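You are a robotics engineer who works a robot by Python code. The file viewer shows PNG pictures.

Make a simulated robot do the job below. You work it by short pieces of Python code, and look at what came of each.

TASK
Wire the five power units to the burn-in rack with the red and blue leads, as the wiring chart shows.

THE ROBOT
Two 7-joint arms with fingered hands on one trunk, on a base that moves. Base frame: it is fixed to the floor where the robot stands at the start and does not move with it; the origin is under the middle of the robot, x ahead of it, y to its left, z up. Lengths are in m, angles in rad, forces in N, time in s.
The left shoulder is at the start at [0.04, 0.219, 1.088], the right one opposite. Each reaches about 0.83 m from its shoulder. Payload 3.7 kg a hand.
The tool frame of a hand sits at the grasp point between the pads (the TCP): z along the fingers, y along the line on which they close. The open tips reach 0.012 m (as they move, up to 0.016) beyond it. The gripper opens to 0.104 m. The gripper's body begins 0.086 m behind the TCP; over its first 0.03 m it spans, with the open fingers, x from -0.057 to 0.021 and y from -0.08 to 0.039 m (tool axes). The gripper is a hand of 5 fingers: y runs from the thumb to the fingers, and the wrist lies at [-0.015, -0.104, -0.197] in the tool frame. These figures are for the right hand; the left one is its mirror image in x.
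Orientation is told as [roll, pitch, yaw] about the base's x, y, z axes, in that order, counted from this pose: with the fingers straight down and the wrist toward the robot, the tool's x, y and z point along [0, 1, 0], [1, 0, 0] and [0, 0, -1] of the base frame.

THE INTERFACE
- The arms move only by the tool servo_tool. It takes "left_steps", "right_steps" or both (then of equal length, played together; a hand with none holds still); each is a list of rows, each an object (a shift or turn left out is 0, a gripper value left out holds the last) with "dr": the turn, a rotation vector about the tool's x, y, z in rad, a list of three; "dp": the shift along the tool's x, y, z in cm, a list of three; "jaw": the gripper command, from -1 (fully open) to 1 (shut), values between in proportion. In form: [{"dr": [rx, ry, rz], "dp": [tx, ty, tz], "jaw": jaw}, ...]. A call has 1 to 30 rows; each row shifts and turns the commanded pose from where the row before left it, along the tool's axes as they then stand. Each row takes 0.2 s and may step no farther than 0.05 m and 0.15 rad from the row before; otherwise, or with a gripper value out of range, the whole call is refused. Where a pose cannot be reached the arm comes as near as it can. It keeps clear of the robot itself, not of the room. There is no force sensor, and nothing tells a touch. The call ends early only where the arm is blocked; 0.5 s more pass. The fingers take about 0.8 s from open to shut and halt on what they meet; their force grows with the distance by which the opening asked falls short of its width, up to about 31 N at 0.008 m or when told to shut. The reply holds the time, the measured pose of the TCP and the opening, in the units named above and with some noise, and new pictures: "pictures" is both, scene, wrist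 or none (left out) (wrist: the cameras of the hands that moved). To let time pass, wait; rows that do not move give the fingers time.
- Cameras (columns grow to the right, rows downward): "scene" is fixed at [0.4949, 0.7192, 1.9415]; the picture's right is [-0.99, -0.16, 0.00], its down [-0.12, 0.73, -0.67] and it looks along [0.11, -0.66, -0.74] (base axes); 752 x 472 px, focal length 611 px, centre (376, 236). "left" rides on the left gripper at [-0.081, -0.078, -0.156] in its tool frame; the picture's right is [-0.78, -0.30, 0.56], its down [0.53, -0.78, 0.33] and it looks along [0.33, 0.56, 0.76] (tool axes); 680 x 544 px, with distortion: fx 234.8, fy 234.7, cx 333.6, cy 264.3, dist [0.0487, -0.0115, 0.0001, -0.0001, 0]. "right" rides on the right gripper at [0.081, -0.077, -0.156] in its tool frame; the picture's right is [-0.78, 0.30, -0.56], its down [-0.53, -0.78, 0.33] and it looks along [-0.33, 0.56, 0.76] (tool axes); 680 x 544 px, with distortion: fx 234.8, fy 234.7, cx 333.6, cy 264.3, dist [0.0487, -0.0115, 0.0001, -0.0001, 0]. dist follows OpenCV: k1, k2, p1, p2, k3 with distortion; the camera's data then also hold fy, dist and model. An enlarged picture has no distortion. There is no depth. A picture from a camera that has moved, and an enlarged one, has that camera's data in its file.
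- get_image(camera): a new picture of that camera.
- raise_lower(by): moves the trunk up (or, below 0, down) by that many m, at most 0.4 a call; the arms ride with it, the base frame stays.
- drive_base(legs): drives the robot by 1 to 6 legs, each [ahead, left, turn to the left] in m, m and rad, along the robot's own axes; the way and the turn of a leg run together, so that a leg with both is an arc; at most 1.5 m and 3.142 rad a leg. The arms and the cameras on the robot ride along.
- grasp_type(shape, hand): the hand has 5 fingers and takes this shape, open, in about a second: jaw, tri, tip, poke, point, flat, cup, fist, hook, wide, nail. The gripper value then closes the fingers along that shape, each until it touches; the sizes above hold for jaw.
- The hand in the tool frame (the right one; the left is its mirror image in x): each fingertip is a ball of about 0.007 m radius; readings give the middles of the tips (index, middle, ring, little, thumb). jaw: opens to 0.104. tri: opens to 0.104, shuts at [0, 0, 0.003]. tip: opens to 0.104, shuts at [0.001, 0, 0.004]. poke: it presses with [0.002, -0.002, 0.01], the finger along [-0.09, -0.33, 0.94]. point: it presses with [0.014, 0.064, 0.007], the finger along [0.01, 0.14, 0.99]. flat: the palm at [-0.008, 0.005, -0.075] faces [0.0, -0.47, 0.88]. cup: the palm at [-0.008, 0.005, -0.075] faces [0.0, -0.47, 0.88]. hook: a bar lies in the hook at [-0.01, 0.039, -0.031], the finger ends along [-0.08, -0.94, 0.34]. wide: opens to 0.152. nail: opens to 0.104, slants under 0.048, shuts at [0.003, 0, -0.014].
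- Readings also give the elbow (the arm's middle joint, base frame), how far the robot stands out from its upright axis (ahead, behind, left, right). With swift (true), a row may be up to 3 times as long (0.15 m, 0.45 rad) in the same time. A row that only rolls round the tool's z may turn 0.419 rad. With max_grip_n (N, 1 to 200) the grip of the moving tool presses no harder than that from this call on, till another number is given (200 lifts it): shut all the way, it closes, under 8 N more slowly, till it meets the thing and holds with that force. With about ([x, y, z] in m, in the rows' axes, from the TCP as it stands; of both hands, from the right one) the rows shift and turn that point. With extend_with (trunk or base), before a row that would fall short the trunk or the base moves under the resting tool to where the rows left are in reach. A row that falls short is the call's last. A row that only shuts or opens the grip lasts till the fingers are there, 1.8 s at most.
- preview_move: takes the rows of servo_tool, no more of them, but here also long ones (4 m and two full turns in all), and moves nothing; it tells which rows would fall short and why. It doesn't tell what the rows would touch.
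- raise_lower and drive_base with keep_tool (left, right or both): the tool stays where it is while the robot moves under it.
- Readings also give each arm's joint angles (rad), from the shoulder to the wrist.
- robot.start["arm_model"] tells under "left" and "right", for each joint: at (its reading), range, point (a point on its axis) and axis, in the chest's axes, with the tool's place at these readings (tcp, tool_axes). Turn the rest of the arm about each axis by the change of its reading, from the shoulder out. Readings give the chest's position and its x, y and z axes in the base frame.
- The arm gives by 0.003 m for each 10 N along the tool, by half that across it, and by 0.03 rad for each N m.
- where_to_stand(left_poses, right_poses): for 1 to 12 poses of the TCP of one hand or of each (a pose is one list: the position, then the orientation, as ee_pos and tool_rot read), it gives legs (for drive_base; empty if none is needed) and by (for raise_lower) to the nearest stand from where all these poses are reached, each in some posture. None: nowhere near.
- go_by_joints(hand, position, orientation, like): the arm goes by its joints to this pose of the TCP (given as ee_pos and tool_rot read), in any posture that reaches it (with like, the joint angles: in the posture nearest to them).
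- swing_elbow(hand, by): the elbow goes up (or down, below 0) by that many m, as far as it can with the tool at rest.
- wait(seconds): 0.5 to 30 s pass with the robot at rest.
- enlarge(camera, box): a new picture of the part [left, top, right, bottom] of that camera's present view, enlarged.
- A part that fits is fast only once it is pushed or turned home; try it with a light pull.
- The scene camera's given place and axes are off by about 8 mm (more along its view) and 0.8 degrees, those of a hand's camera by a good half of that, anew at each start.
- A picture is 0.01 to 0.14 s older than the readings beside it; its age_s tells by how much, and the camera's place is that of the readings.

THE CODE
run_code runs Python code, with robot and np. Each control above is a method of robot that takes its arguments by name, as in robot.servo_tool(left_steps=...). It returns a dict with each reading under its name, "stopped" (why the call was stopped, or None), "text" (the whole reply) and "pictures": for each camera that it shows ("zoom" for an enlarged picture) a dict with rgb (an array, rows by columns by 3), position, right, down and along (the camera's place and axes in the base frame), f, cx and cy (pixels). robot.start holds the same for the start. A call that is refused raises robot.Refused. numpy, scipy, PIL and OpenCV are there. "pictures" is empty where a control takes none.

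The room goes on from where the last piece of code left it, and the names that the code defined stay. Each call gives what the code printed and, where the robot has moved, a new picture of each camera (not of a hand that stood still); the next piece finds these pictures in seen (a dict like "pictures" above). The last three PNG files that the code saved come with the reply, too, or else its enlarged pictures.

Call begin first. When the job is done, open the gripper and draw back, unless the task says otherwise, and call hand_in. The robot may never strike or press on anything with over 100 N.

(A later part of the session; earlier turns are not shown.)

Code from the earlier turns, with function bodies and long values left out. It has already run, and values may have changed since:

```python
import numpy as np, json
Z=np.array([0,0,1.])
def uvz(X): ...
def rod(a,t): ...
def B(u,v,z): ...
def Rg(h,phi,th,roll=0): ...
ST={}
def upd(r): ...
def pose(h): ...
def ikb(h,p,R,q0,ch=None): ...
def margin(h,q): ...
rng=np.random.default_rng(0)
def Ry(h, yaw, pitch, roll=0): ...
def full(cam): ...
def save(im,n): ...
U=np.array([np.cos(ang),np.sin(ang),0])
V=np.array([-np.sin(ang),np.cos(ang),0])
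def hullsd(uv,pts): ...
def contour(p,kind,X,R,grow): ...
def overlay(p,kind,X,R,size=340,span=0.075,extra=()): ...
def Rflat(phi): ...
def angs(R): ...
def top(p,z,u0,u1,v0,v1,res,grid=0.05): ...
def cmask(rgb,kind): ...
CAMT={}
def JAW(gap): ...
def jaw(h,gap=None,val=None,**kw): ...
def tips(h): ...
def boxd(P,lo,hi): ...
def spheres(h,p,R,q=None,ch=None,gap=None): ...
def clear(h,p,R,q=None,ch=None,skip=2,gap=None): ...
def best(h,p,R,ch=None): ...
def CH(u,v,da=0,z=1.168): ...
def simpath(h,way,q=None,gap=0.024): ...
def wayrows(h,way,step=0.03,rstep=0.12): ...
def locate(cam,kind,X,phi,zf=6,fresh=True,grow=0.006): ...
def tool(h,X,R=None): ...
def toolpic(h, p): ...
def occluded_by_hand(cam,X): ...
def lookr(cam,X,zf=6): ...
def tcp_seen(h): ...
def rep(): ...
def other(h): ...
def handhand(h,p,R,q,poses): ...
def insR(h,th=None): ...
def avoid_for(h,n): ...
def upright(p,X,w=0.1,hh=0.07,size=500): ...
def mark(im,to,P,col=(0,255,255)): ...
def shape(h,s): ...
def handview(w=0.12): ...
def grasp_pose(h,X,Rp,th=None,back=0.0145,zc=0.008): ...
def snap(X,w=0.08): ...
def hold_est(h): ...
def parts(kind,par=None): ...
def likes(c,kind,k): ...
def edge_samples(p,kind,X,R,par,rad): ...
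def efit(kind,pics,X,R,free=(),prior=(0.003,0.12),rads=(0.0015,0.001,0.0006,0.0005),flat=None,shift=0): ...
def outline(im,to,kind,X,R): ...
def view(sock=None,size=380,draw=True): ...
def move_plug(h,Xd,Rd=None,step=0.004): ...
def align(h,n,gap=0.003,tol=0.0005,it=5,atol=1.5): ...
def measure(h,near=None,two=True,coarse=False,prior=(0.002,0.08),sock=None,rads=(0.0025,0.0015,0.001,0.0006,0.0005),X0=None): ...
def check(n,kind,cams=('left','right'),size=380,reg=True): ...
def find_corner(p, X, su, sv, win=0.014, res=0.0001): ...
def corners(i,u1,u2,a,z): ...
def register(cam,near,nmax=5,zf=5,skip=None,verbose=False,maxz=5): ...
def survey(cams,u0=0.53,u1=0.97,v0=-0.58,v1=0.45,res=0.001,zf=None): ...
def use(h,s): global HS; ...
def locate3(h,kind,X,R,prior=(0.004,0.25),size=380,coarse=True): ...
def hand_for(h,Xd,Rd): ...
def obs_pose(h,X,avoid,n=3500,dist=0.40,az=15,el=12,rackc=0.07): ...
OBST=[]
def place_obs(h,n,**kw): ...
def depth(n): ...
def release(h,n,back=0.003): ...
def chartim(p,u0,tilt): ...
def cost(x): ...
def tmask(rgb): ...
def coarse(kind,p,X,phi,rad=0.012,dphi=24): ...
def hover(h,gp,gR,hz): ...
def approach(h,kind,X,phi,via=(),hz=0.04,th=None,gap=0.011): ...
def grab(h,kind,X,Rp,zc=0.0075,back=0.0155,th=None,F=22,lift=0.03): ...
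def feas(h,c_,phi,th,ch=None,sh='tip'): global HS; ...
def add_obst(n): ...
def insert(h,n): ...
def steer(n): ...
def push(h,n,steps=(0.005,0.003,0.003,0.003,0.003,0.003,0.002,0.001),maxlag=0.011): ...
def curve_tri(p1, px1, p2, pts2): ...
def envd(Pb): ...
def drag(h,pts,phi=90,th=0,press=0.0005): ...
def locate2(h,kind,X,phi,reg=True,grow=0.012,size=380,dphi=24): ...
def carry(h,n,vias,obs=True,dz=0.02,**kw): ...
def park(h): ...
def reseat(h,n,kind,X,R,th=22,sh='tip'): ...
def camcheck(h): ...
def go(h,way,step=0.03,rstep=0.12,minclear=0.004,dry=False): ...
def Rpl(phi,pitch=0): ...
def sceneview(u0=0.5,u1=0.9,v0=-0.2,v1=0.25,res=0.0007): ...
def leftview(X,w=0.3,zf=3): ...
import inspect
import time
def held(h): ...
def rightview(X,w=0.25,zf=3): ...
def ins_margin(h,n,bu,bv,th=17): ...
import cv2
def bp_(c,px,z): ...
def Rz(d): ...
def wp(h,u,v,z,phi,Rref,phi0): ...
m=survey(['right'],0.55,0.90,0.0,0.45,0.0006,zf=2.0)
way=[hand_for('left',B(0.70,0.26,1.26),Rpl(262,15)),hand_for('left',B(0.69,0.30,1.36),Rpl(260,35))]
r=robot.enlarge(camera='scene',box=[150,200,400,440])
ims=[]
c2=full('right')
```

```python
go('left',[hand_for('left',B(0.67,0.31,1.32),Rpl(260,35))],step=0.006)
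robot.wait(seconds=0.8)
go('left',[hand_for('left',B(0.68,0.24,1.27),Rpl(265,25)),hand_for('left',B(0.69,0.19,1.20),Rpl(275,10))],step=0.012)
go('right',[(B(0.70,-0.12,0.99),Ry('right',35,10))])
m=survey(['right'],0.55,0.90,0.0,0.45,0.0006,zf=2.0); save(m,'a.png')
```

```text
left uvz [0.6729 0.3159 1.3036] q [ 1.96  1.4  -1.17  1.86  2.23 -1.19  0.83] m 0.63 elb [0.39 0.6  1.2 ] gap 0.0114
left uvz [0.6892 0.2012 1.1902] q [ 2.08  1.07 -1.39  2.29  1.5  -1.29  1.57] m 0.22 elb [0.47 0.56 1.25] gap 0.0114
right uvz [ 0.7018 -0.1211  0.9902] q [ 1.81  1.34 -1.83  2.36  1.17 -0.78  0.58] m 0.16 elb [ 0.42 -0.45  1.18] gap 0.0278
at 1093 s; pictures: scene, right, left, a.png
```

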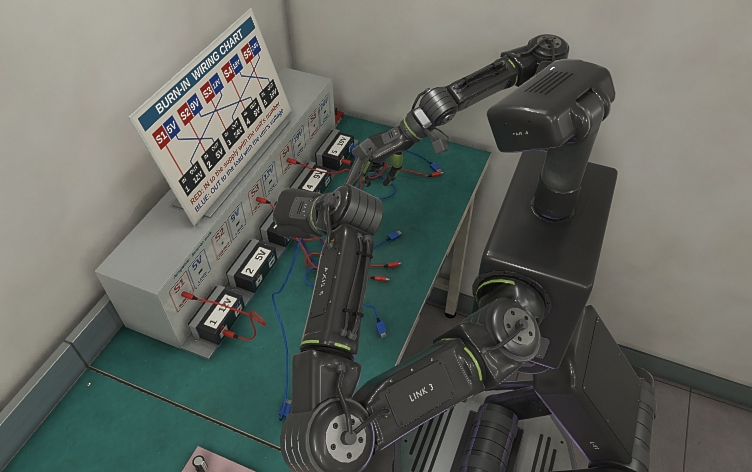

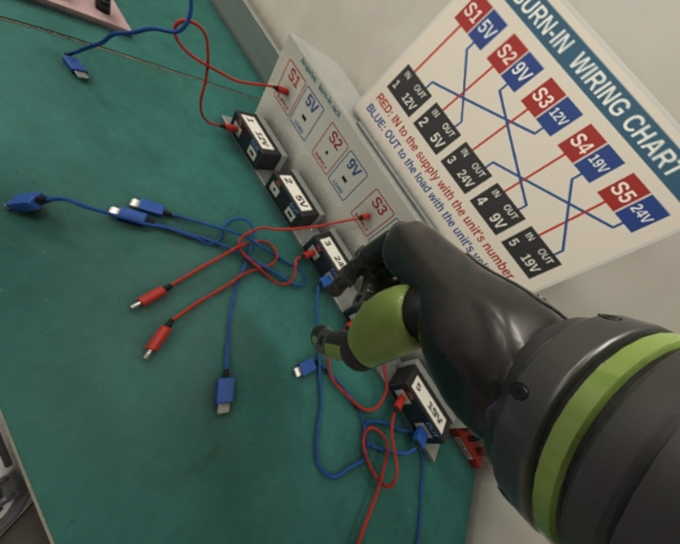

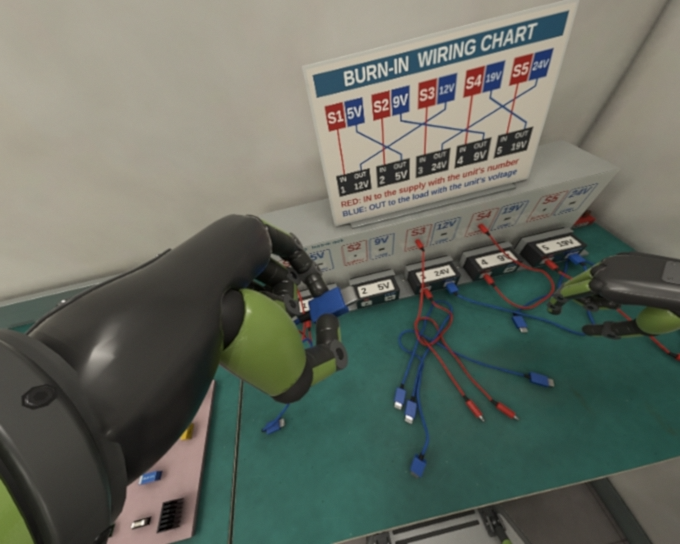

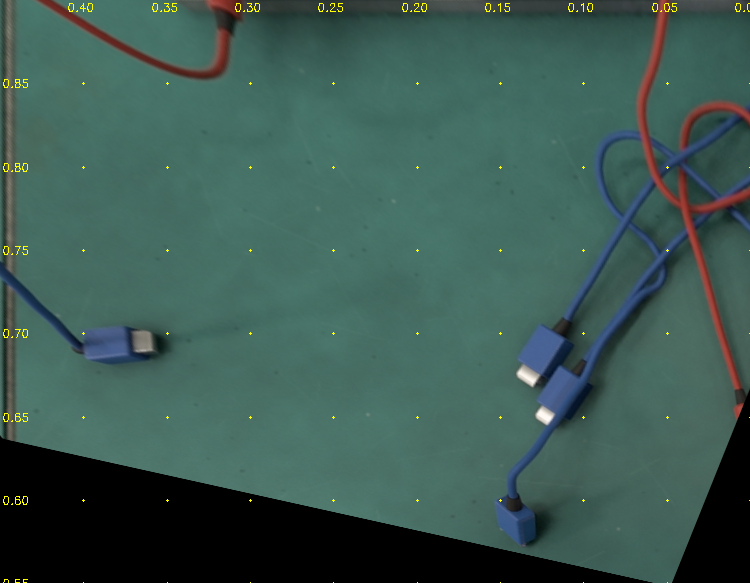

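```python
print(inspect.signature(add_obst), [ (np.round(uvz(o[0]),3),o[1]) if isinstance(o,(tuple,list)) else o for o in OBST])
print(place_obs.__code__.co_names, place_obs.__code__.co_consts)
way=[hand_for('left',B(0.70,0.21,1.08),Rpl(305,0)),hand_for('left',B(0.74,0.21,0.96),Rpl(340,0)),hand_for('left',B(0.80,0.21,0.88),Rpl(360,0))]
go('left',way,step=0.02)
m=survey(['right'],0.55,0.90,0.0,0.45,0.0006,zf=2.0); save(m,'a.png')
```

```text
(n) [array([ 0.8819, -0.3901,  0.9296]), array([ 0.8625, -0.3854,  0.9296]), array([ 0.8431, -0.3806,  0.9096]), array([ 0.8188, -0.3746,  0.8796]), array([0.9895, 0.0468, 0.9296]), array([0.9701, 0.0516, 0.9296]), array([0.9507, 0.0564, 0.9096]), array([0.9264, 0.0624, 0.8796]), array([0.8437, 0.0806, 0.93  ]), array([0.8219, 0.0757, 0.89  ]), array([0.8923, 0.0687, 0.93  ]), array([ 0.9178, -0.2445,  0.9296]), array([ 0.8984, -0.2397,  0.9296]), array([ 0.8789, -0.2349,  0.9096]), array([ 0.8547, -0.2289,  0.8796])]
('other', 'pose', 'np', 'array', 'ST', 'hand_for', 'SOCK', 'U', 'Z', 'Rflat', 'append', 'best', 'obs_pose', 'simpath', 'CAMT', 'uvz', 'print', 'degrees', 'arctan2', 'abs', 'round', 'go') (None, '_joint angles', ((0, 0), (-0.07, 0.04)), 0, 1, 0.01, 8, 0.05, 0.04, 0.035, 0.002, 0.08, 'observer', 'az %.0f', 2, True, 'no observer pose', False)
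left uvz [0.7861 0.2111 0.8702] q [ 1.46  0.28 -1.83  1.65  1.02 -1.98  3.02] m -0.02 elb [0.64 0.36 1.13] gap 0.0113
at 1097 s; pictures: scene, left, a.png
```

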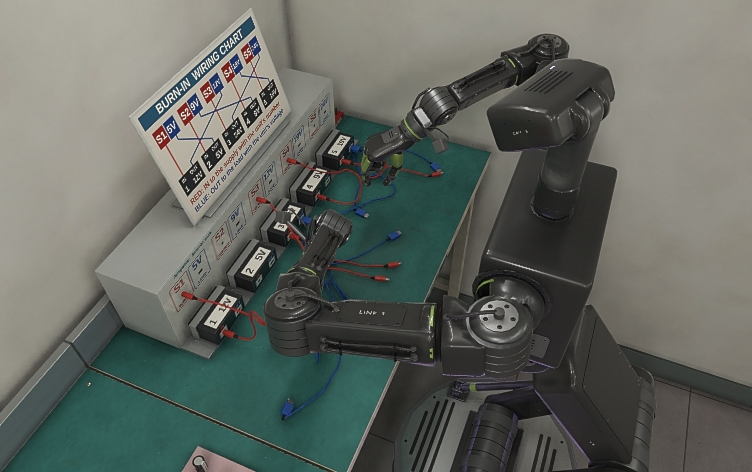

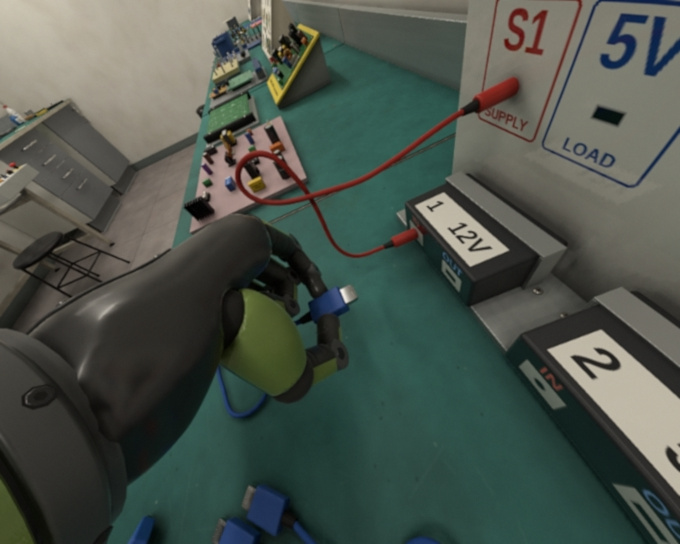

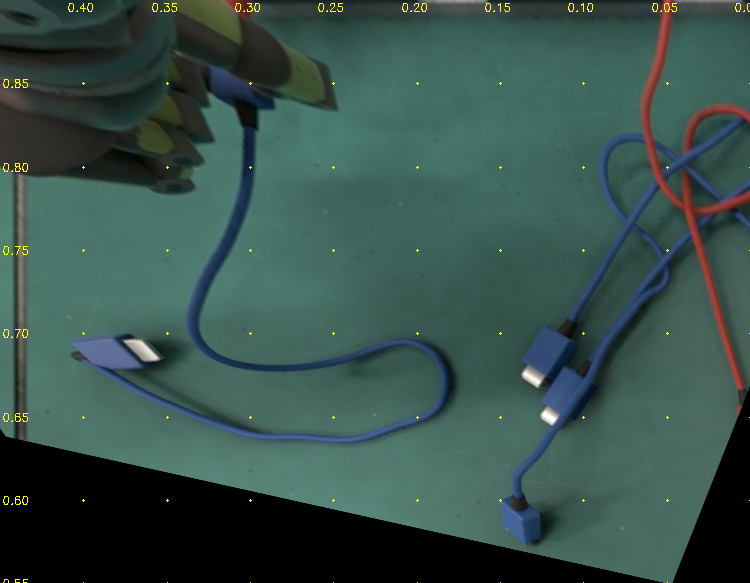

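```python
OBST.extend([B(0.87,0.005,0.895),B(0.82,0.025,0.865),B(0.78,0.035,0.84)])
carry('left','O1',[(0.82,0.22,0.865,0)],dz=0.02,el=17)
```

```text
left uvz [0.8069 0.2199 0.8565] q [ 1.44  0.28 -1.85  1.56  0.98 -1.92  2.96] m 0.04 elb [0.64 0.36 1.12] gap 0.0113
no observer pose
left uvz [0.8422 0.2209 0.8216] q [ 1.38  0.22 -1.87  1.35  0.92 -1.81  2.87] m 0.13 elb [0.64 0.34 1.1 ] gap 0.0113
tip-sock [-24.9   0.1   6.2] [ 1.4  6.6 -2.1] [[84, 15, 34], [33, 0, 33]] tool [-17.6   0.4  -6. ] gap 0.0113
at 1101 s; pictures: scene, left, a.png
```

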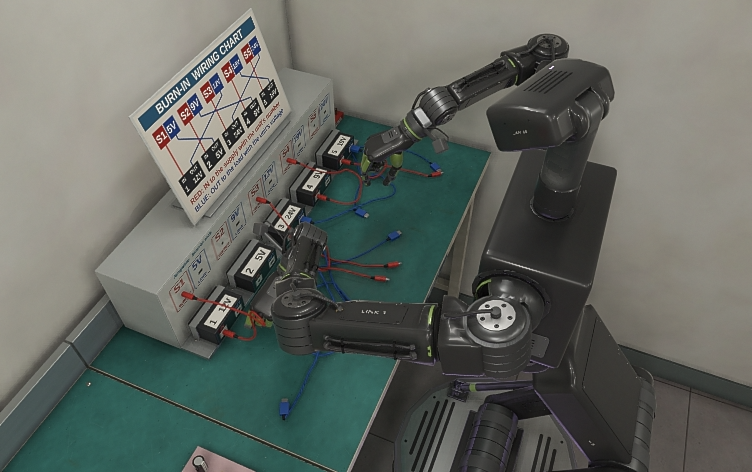

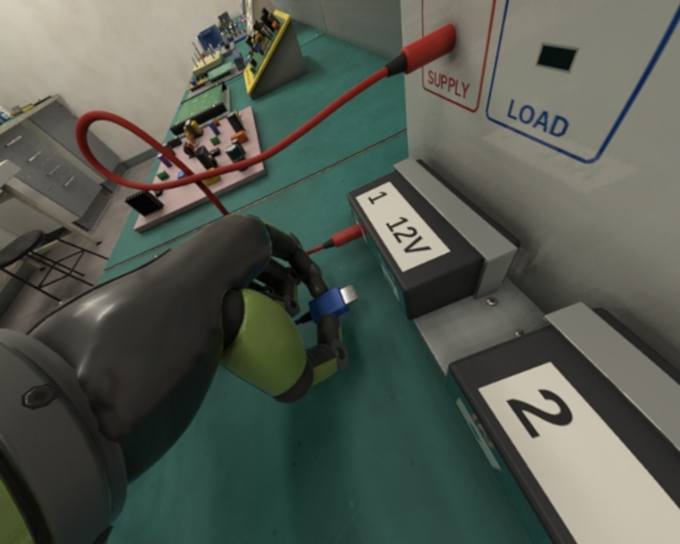

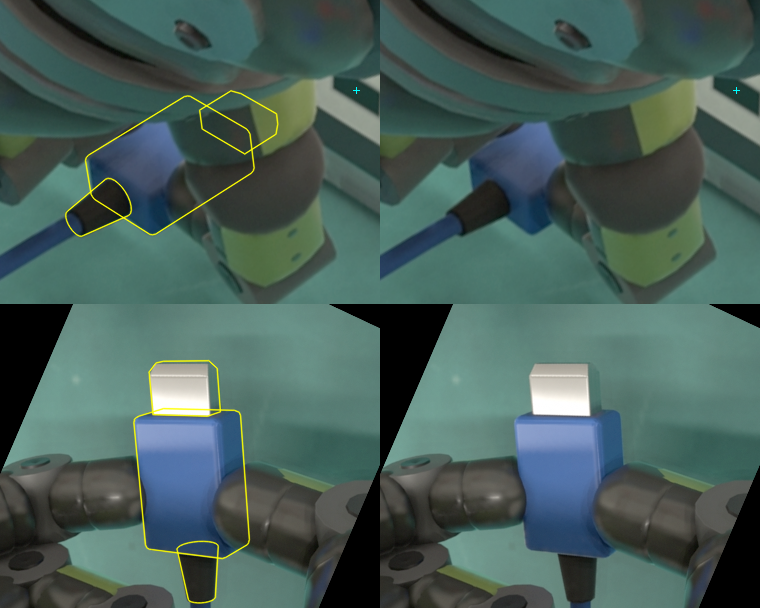

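```python
t0=time.time()
okk=place_obs('left','O1',n=20000,el=17,dist=0.5) if False else None
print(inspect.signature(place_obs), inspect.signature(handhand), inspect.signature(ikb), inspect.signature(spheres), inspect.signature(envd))
import functools
_obs=obs_pose
def obs_pose(h,X,avoid,**kw):
    kw.setdefault('n',20000); return _obs(h,X,avoid,**kw)
okk=place_obs('left','O1',el=17,dist=0.5); print(okk,time.time()-t0)
```

```text
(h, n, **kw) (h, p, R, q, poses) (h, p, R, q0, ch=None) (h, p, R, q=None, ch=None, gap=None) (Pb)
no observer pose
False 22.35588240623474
at 1101 s; pictures: none, as the robot has not moved
```

```python
import dis,io,contextlib
s=io.StringIO()
with contextlib.redirect_stdout(s): dis.dis(_obs,depth=0)
L=s.getvalue().split('\n')
out=[];cur=[]
import re
for l in L:
    m=re.match(r'\s*(\d+)?\s+(L\d+:)?\s*([A-Z_]+)\s*(\d+)?\s*(\(.*\))?',l)
    if not m: continue
    if m.group(1) and cur: out.append(' '.join(cur)); cur=[]
    op=m.group(3); a=m.group(5)
    if a and not op.startswith(('JUMP','POP_JUMP','FOR_ITER','SWAP')): cur.append(('=' if op.startswith('STORE') else '')+a[1:-1].replace(' + NULL','').replace('NULL|self',''))
    elif op in('UNARY_NEGATIVE',): cur.append('neg')
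    elif op=='LOAD_SMALL_INT': cur.append(m.group(4))
out.append(' '.join(cur)); print('\n'.join(out))
```

```text
h 'left' bool(==) 1 -1 =sg np array|self ST h '_joint angles' + =q0 =out
range n =i
rng uniform|self 0.28 0.6 =d np radians|self rng uniform|self 10 26 =a np radians|self rng uniform|self -2 30 =e
X, d np cos|self e sg V * np cos|self a * U np sin|self a * - * np sin|self e Z * + * + =cp
rng uniform|self 390 560 rng uniform|self 130 420 =py =px
h 'right' bool(==) 667 px - =px
np array|self px 333.6 - 235 / py 264.3 - 235 / 1 =dc dc np linalg norm|self dc /= =dc CAMT h 1 dc @ =dt X, cp - d / =dw
np cross|self dt dw =ax rod ax np linalg norm|self ax / np arccos|self dt dw @ =Ra rod dw rng uniform|self np pi neg np pi Ra @ =R
cp R CAMT h 0 @ - =p
np trace|self R T Ry h -55 sg * 45 @ 1 2 np cos|self 1.4 * + bool(<)
spheres h p R 0.01 ('gap',) =P =r envd P r None None None - =dd
dd None None 0 min|self 0.06 bool(<) dd None None 1 min|self 0.05 bool(<) dd None None 2 min|self rackc bool(<) dd None None 3 None min|self 0.05 bool(<)
OBST min np linalg norm|self P None None None np array|self OBST None - 2 ('axis',) r None None None - min|self 9 0.025 bool(<)
handhand h p R None avoid 0.05 bool(<)
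out append|self abs d, dist - 5 * abs np degrees|self a az - 5 / + abs np degrees|self e el - 15 / + np hypot|self dc 0 dc 1 + p R
out sort|self <code object <lambda> at 0x7f8a67a9db50, file "code52", line 23> ('key',) =res_
out None 50 =cost =p =R
ikb h p R q0 =q =e
e 0.001 bool(>) margin h q 0.15 bool(<) q 3 0.55 bool(<) clear h p R q 14 ('skip',) 0 0.05 bool(<) handhand h p R q avoid 0.05 bool(<)
res_ append|self cost 0.15 np abs|self q q0 - sum|self * + p R q
res_ sort|self <code object <lambda> at 0x7f8a67a9ddf0, file "code52", line 28> ('key',) res_
at 1101 s; pictures: none, as the robot has not moved
```

```python
from collections import Counter
def obs_pose(h,X,avoid,n=5000,dist=0.4,az=15,el=12,rackc=0.07,amax=32,emax=32,want=6):
    sg=1 if h=='left' else -1
    q0=np.array(ST[h+'_joint angles']); out=[]; why=Counter()
    for i in range(n):
        d=rng.uniform(0.28,0.62); a=np.radians(rng.uniform(-8,amax)); e=np.radians(rng.uniform(-2,emax))
        cp=X+d*(np.cos(e)*(sg*V*np.cos(a)-U*np.sin(a))+np.sin(e)*Z)
        px,py=rng.uniform(390,560),rng.uniform(130,420)
        if h=='right': px=667-px
        dc=np.array([(px-333.6)/235,(py-264.3)/235,1]); dc/=np.linalg.norm(dc); dt=CAMT[h][1]@dc; dw=(X-cp)/d
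        ax=np.cross(dt,dw); Ra=rod(ax/np.linalg.norm(ax)*np.arccos(dt@dw)); R=rod(dw*rng.uniform(-np.pi,np.pi))@Ra
        p=cp-R@CAMT[h][0]
        if np.trace(R.T@Ry(h,-55*sg,45))<1+2*np.cos(1.4): continue
        P,r=spheres(h,p,R,gap=0.01); dd=envd(P)-r[:,None]
        if dd[:,0].min()<0.06 or dd[:,1].min()<0.05 or dd[:,2].min()<rackc or dd[:,3:].min()<0.05: why['env']+=1; continue
        if OBST and (np.linalg.norm(P[:,None]-np.array(OBST)[None],axis=2)-r[:,None]).min()<0.025: why['obst']+=1; continue
        if handhand(h,p,R,None,avoid)<0.05: why['hand']+=1; continue
        out.append((abs(d-dist)*5+abs(np.degrees(a)-az)/8+abs(np.degrees(e)-el)/15+np.hypot(dc[0],dc[1]),p,R))
    out.sort(key=lambda o:o[0]); res_=[]
    for cost,p,R in out[:500]:
        q,e=ikb(h,p,R,q0)
        if e>0.001: why['ik']+=1; continue
        if margin(h,q)<0.12 or q[3]<0.5: why['margin']+=1; continue
        c=clear(h,p,R,q,skip=14)
        if c[0]<0.04: why['clear '+str(c[-1])]+=1; continue
        if handhand(h,p,R,q,avoid)<0.05: why['hand2']+=1; continue
        res_.append((cost+0.15*np.abs(q-q0).sum(),p,R,q))
        if len(res_)>=want*2: break
    res_.sort(key=lambda o:o[0]); print(len(out),len(res_),dict(why))
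    return res_
t0=time.time(); okk=place_obs('left','O1',el=17,dist=0.45); print(okk,time.time()-t0)
```

```text
Traceback (most recent call last):
  File "code159", line 31, in <module>
    t0=time.time(); okk=place_obs('left','O1',el=17,dist=0.45); print(okk,time.time()-t0)
                        ~~~~~~~~~^^^^^^^^^^^^^^^^^^^^^^^^^^^^^
  File "code52", line 34, in place_obs
    for cost,p,R,q in obs_pose(o,SOCK[n]-0.01*U,av,**kw)[:8]:
                      ~~~~~~~~^^^^^^^^^^^^^^^^^^^^^^^^^^
  File "code159", line 11, in obs_pose
    ax=np.cross(dt,dw); Ra=rod(ax/np.linalg.norm(ax)*np.arccos(dt@dw)); R=rod(dw*rng.uniform(-np.pi,np.pi))@Ra
                           ~~~^^^^^^^^^^^^^^^^^^^^^^^^^^^^^^^^^^^^^^^^
TypeError: rod() missing 1 required positional argument: 't'
at 1101 s; pictures: none, as the robot has not moved
```

```python
def obs_pose(h,X,avoid,n=5000,dist=0.4,az=15,el=12,rackc=0.07,amax=32,emax=32,want=6):
    sg=1 if h=='left' else -1
    q0=np.array(ST[h+'_joint angles']); out=[]; why=Counter()
    for i in range(n):
        d=rng.uniform(0.28,0.62); a=np.radians(rng.uniform(-8,amax)); e=np.radians(rng.uniform(-2,emax))
        cp=X+d*(np.cos(e)*(sg*V*np.cos(a)-U*np.sin(a))+np.sin(e)*Z)
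        px,py=rng.uniform(390,560),rng.uniform(130,420)
        if h=='right': px=667-px
        dc=np.array([(px-333.6)/235,(py-264.3)/235,1]); dc/=np.linalg.norm(dc); dt=CAMT[h][1]@dc; dw=(X-cp)/d
        ax=np.cross(dt,dw); Ra=rod(ax/np.linalg.norm(ax),np.arccos(dt@dw)); R=rod(dw,rng.uniform(-np.pi,np.pi))@Ra
        p=cp-R@CAMT[h][0]
        if np.trace(R.T@Ry(h,-55*sg,45))<1+2*np.cos(1.4): continue
        P,r=spheres(h,p,R,gap=0.01); dd=envd(P)-r[:,None]
        if dd[:,0].min()<0.06 or dd[:,1].min()<0.05 or dd[:,2].min()<rackc or dd[:,3:].min()<0.05: why['env']+=1; continue
        if OBST and (np.linalg.norm(P[:,None]-np.array(OBST)[None],axis=2)-r[:,None]).min()<0.025: why['obst']+=1; continue
        if handhand(h,p,R,None,avoid)<0.05: why['hand']+=1; continue
        out.append((abs(d-dist)*5+abs(np.degrees(a)-az)/8+abs(np.degrees(e)-el)/15+np.hypot(dc[0],dc[1]),p,R))
    out.sort(key=lambda o:o[0]); res_=[]
    for cost,p,R in out[:500]:
        q,e=ikb(h,p,R,q0)
        if e>0.001: why['ik']+=1; continue
        if margin(h,q)<0.12 or q[3]<0.5: why['margin']+=1; continue
        c=clear(h,p,R,q,skip=14)
        if c[0]<0.04: why['clear '+str(c[-1])]+=1; continue
        if handhand(h,p,R,q,avoid)<0.05: why['hand2']+=1; continue
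        res_.append((cost+0.15*np.abs(q-q0).sum(),p,R,q))
        if len(res_)>=want*2: break
    res_.sort(key=lambda o:o[0]); print(len(out),len(res_),dict(why))
    return res_
t0=time.time(); okk=place_obs('left','O1',el=17,dist=0.45); print(okk,time.time()-t0)
```

```text
266 12 {'env': 1691, 'hand': 75, 'obst': 1, 'margin': 4}
observer [ 0.7645 -0.2018  1.063 ] az 17 2.33
right uvz [ 0.8371 -0.029   1.0056] q [ 1.32  0.72 -1.28  1.22  2.52 -1.22 -1.78] m 0.34 elb [ 0.58 -0.34  1.11] gap 0.0278
True 16.768419981002808
at 1104 s; pictures: scene, right
```

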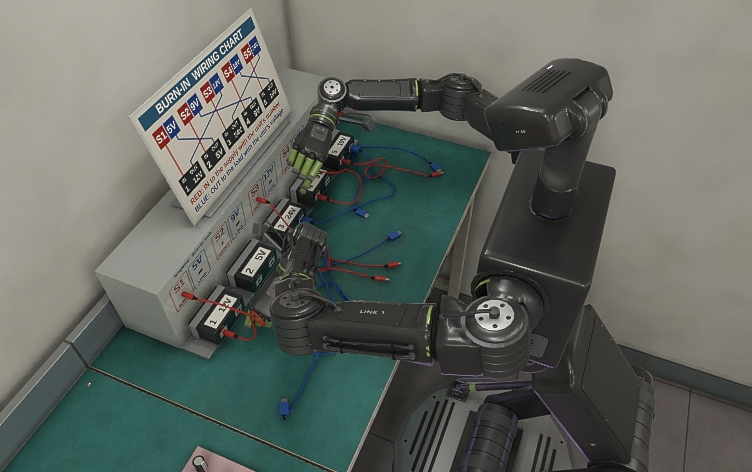

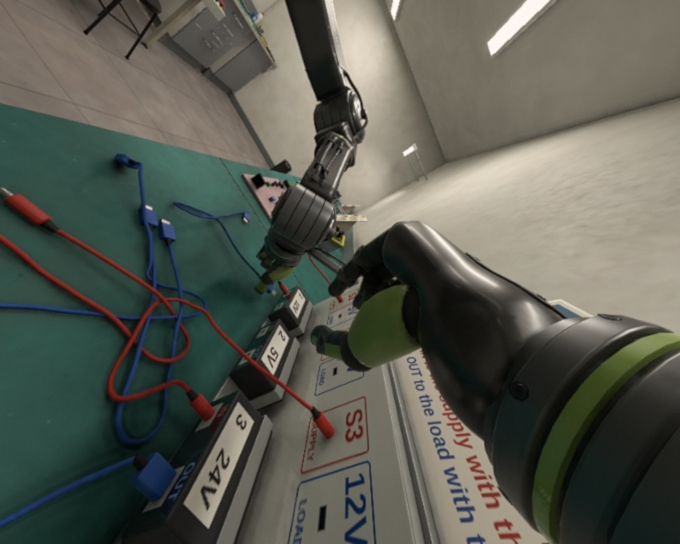

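```python
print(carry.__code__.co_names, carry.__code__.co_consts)
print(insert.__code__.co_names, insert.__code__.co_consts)
measure('left',sock='O1',prior=(0.003,0.12))
save(view(),'a.png')
```

```text
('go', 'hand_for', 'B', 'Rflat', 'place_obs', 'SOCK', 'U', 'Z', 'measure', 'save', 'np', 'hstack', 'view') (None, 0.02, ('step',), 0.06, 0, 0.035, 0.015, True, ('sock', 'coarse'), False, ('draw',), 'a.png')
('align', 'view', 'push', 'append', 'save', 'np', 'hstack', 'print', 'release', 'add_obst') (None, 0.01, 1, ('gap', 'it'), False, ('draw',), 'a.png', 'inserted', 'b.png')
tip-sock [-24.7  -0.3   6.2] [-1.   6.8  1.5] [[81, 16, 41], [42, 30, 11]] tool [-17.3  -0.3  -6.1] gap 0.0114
at 1104 s; pictures: a.png
```

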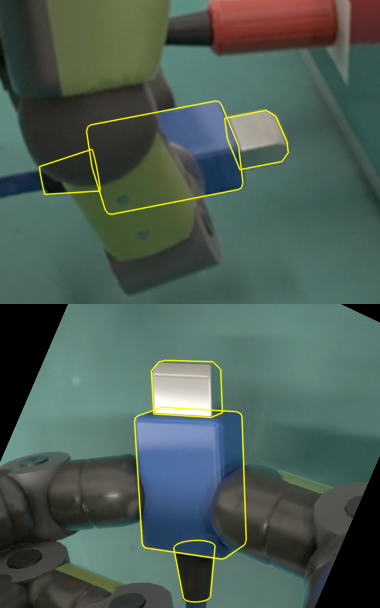

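```python
ok=insert('left','O1'); print(ok)
```

```text
tip-sock [-9.8 -1.6  0.3] [-0.6  0.7  0.1] [[62, 15, 40], [30, 24, 37]] tool [-17.6  -0.8  -6.7] gap 0.0114
tip-sock [-3.   1.3 -0. ] [-0.5  0.5 -1.2] [[63, 17, 40], [30, 12, 38]] tool [-17.5  -0.8  -6.8] gap 0.0114
tip-sock [-3.6 -0.1  0.4] [ 0.4 -0.3 -0.1] [[75, 31, 41], [29, 14, 40]] tool [-17.5  -0.5  -6.5] gap 0.0114
tip-sock [ 0.9 -0.3  0.2] [-0.6  0.4  0.3] [[69, 7, 40], [31, 13, 41]] tool [-17.4  -0.8  -6.8] gap 0.0114
tip-sock [ 2.2 -0.5  0.3] [-1.8  0.7 -0.5] [[62, 2, 39], [29, 6, 41]] tool [-16.5  -0.8  -7.2] gap 0.0114
tip-sock [ 4.3  0.7 -0.1] [ 3.3  0.2 -4.3] [[70, 1, 38], [24, 2, 39]] tool [-15.7   0.8  -7. ] gap 0.0106
tip-sock [ 4.3  0.6 -0.3] [ 2.2 -0.7 -5.2] [[71, 1, 40], [23, 1, 39]] tool [-15.2   0.3  -6.9] gap 0.0109
tip-sock [ 5.7  0.3 -0.5] [-0.3 -1.5 -4. ] [[50, 2, 37], [30, 3, 39]] tool [-14.2  -0.3  -7.2] gap 0.011
tip-sock [ 9.6 -0.1 -0.3] [-0.6 -0.4 -3.9] [[33, 0, 30], [26, 0, 39]] tool [-14.3  -0.3  -7.3] gap 0.011
tip-sock [ 9.5  0.  -0.4] [-0.  -1.  -4.3] [[38, 1, 36], [28, 0, 40]] tool [-14.2  -0.2  -7.2] gap 0.011
home; lag 6.8
inserted True
check O1 front-face [0.1 0.1 0.1] [-0.   0.3 -1.7] [[119, 2, 36], [134, 1, 45]]
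True
at 1116 s; pictures: scene, left, a.png, b.png
```

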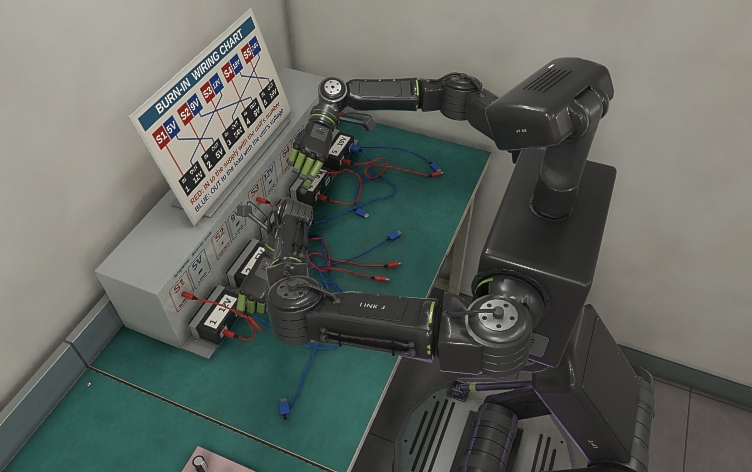

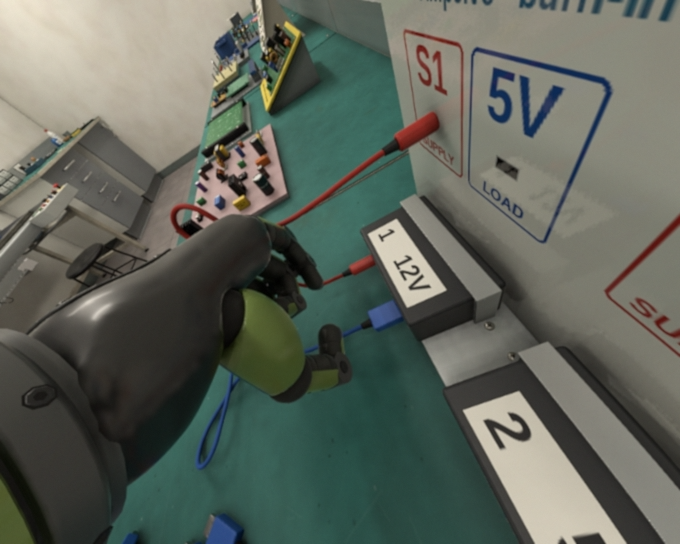

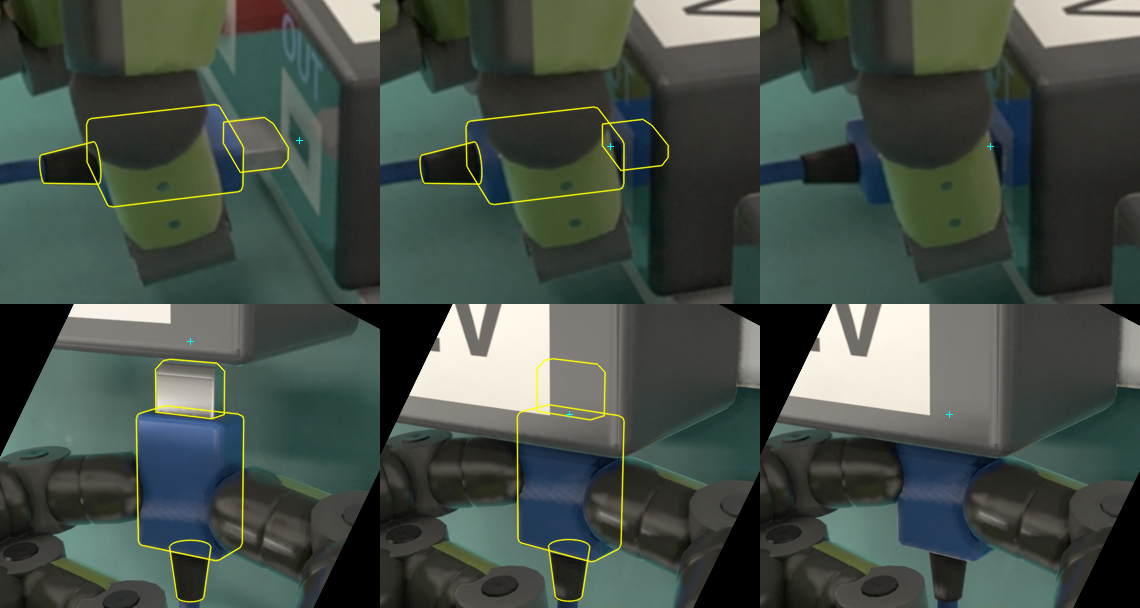

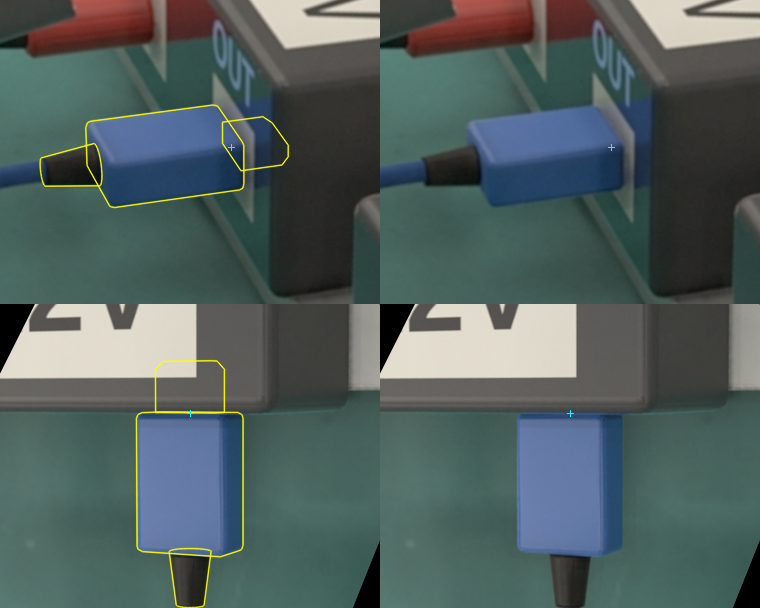

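```python
p,R=pose('right')
go('right',[(p-U*0.08+Z*0.02-V*0.03,R),(B(0.70,-0.12,0.99),Ry('right',35,10))])
p,R=pose('left'); print(uvz(p))
go('left',[(B(0.79,0.20,0.92),Rg('left',-15,17)),(B(0.70,0.24,0.97),Rg('left',-80,10)),(B(0.66,0.36,0.98),Ry('left',-55,20))])
m=survey(['right'],0.53,0.90,-0.05,0.45,0.0005,zf=2.0); save(m,'a.png')
save(leftview(B(0.67,0.13,0.81),0.28,3),'b.png')
```

```text
right uvz [ 0.7018 -0.1198  0.9894] q [ 1.55  1.35 -1.55  2.37  1.15 -0.84  0.57] m 0.14 elb [ 0.42 -0.45  1.17] gap 0.0278
[0.8439 0.2229 0.8736]
left uvz [0.661  0.36   0.9789] q [ 1.83  1.71 -1.93  2.14  2.19 -0.7  -0.88] m 0.37 elb [0.3  0.61 1.15] gap 0.0285
at 1126 s; pictures: scene, right, left, a.png, b.png
```

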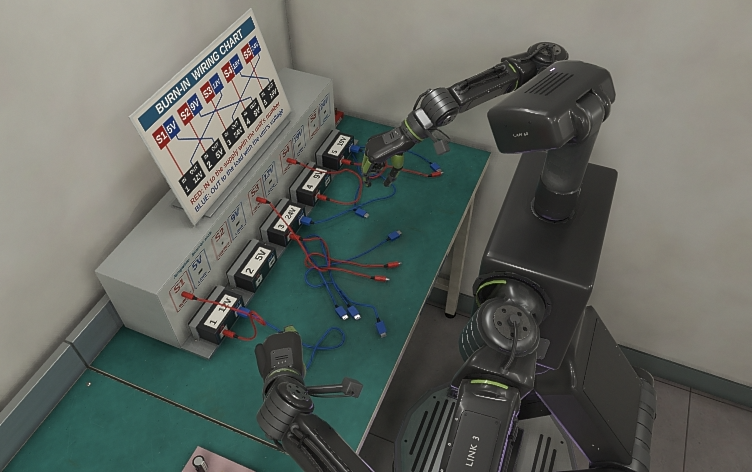

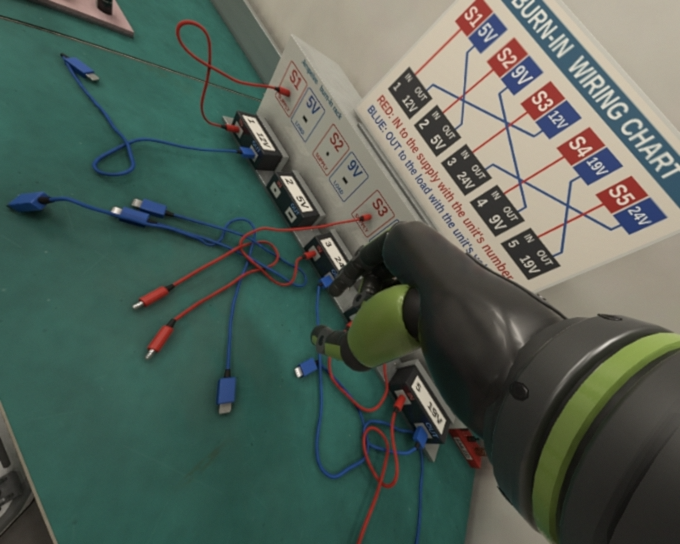

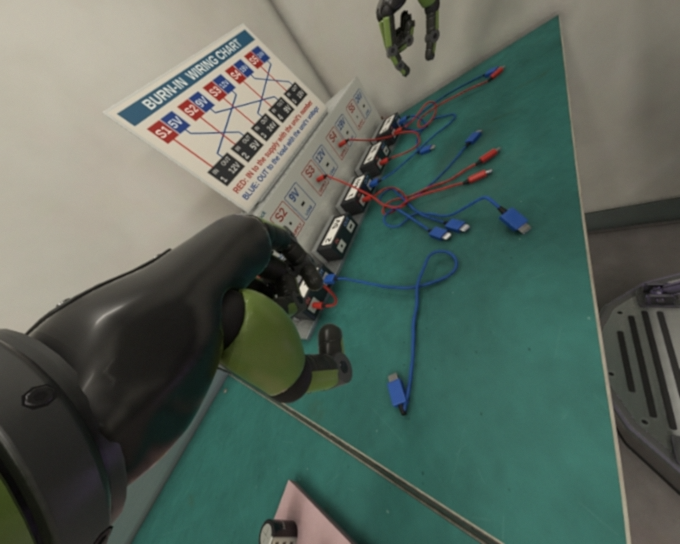

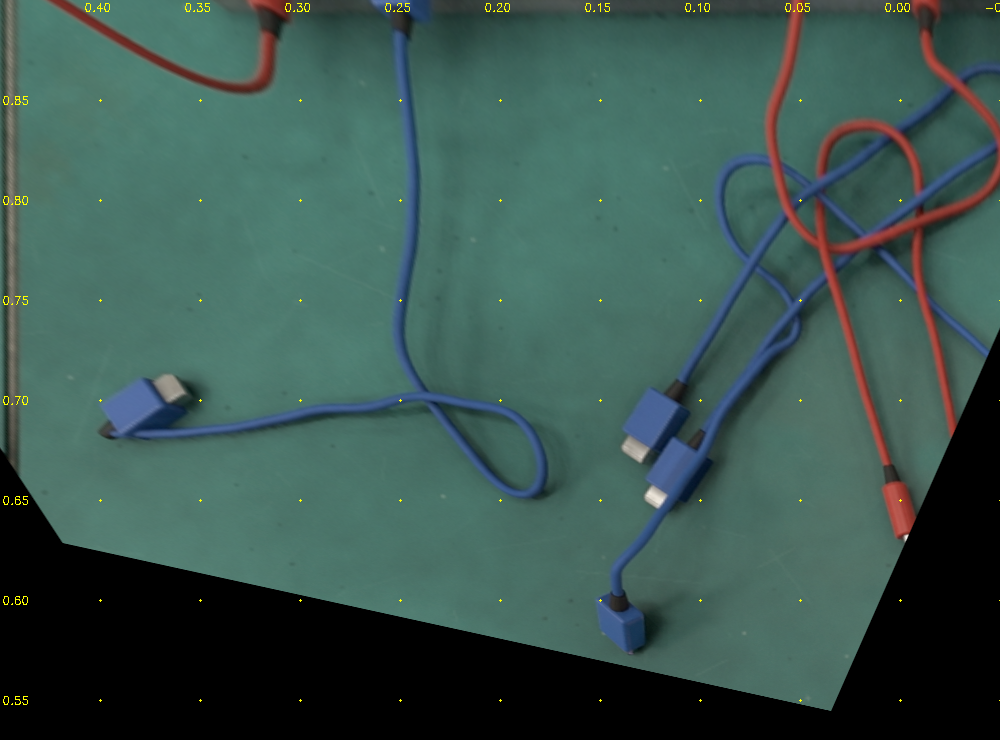

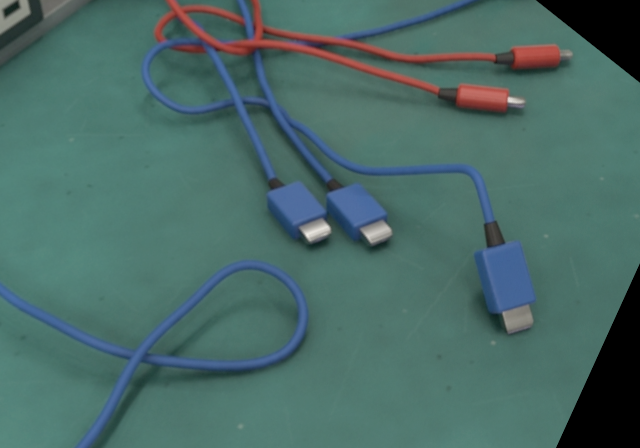

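```python
def ray(c,px):
    if 'dist' in c and c.get('dist') is not None and np.any(c['dist']):
        K=np.array([[c['f'],0,c['cx']],[0,c['fy'],c['cy']],[0,0,1]]); n=cv2.undistortPoints(np.array([[px]],float),K,np.array(c['dist']))[0,0]
    else: n=np.array([(px[0]-c['cx'])/c['f'],(px[1]-c['cy'])/c['f']])
    d=np.array(c['right'])*n[0]+np.array(c['down'])*n[1]+np.array(c['along'])
    return np.array(c['position']),d/np.linalg.norm(d)
def tri(c1,p1,c2,p2):
    A=np.zeros((3,3)); b=np.zeros(3); rs=[ray(c1,p1),ray(c2,p2)]
    for o,d in rs: M=np.eye(3)-np.outer(d,d); A+=M; b+=M@o
    X=np.linalg.solve(A,b); e=np.linalg.norm(np.cross(X-rs[0][0],rs[0][1]))
    return uvz(X),round(e*1000,1)
go('right',[(B(0.68,-0.12,0.97),Ry('right',50,10))])
cl=lookr('left',B(0.63,0.11,0.82),4); cr=lookr('right',B(0.63,0.11,0.82),4)
save(cl['rgb'],'a.png'); save(cr['rgb'],'b.png')
```

```text
right uvz [ 0.6812 -0.1191  0.9712] q [ 1.51  1.4  -1.57  2.31  1.46 -0.7   0.08] m 0.21 elb [ 0.41 -0.45  1.16] gap 0.0278
at 1127 s; pictures: scene, right, a.png, b.png
```

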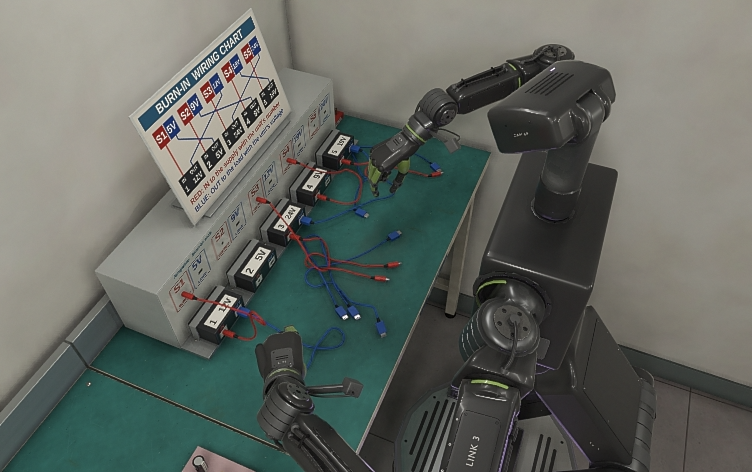

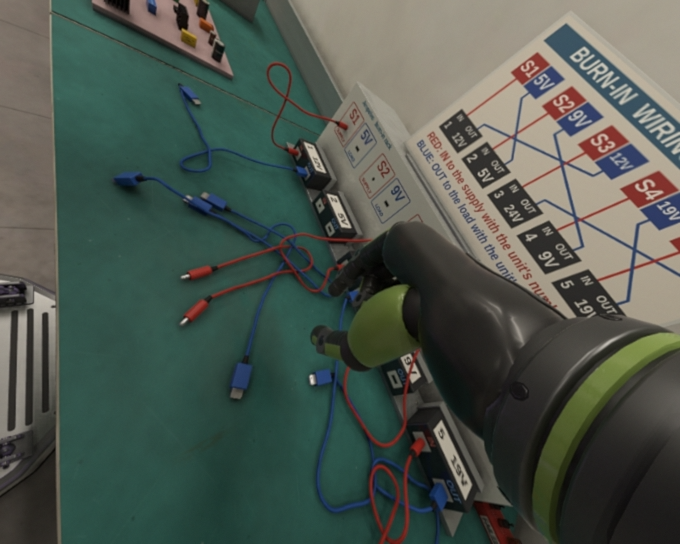

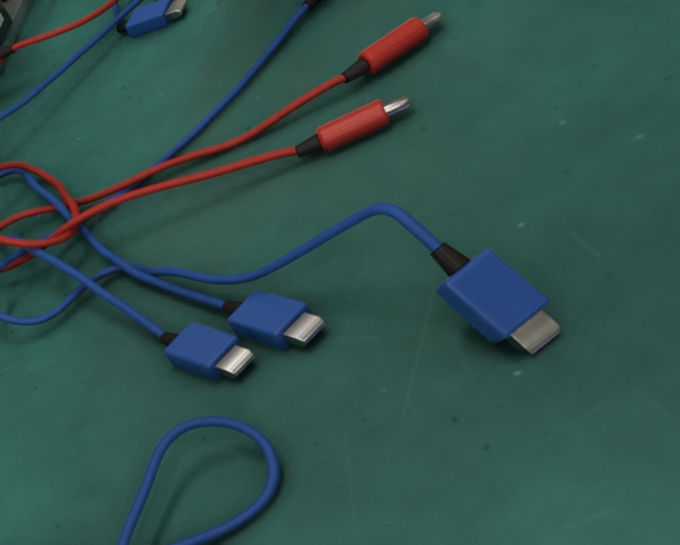

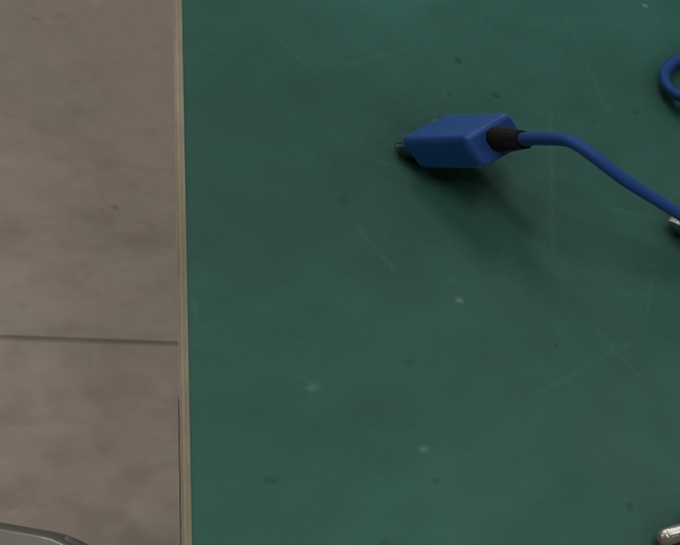

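```python
print('boot end',tri(cl,(437,250),cr,(522,140)))
print('kink',tri(cl,(388,208),cr,(570,142)))
print('tip',tri(cl,(548,338),cr,(400,143)))
X0=B(*tri(cl,(522,322),cr,(412,142))[0]); print(uvz(X0))
```

```text
boot end (array([0.5976, 0.1199, 0.8304]), np.float64(1.3))
kink (array([0.6081, 0.1092, 0.8444]), np.float64(0.0))
tip (array([0.5721, 0.1395, 0.7998]), np.float64(0.8))
[0.5763 0.1359 0.8054]
at 1127 s; pictures: none, as the robot has not moved
```

```python
h='left'
go(h,[(B(0.64,0.28,0.95),Rg(h,-130,0))])
robot.grasp_type(shape='poke',hand=h); upd(robot.wait(seconds=0.5)); print(ST['left_fingertips'],ST['left_shape'])
R=Rg(h,-150,0); tp=np.array(ST['left_fingertips'][0])
def fp(u,v,z): return (B(u,v,z)-R@tp,R)
go(h,[fp(0.615,0.16,0.88),fp(0.612,0.135,0.846)],step=0.015,minclear=-1)
go(h,[fp(0.611,0.10,0.842),fp(0.608,0.078,0.832),fp(0.605,0.066,0.816)],step=0.006,minclear=-1)
save(lookr('right',B(0.63,0.09,0.81),3)['rgb'],'a.png')
go(h,[fp(0.605,0.07,0.86),fp(0.63,0.14,0.92)],step=0.015,minclear=-1)
m=survey(['right'],0.53,0.85,-0.05,0.30,0.0005,zf=2.5); save(m,'b.png')
```

```text
left uvz [0.6396 0.2798 0.9493] q [ 1.76  1.38 -1.87  2.44  1.23 -0.87  0.47] m 0.07 elb [0.4  0.6  1.18] gap 0.0285
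[[-0.0025, 0.0006, 0.0028], [0.0097, -0.0044, -0.0476], [0.0249, -0.0071, -0.0547], [0.0376, -0.0086, -0.0605], [-0.0068, -0.0023, -0.0407]] poke
left uvz [0.6136 0.1381 0.8501] q [ 1.46  0.83 -1.95  2.34  0.74 -0.78  0.76] m 0.17 elb [0.56 0.52 1.14] gap 0.0
left uvz [0.6075 0.0678 0.8179] q [ 1.31  0.57 -1.9   2.22  0.59 -0.89  0.92] m 0.29 elb [0.6  0.45 1.09] gap 0.0
left uvz [0.63   0.1427 0.924 ] q [ 1.64  0.87 -1.86  2.36  1.06 -0.81  0.63] m 0.15 elb [0.55 0.53 1.18] gap 0.0
at 1140 s; pictures: scene, left, a.png, b.png
```

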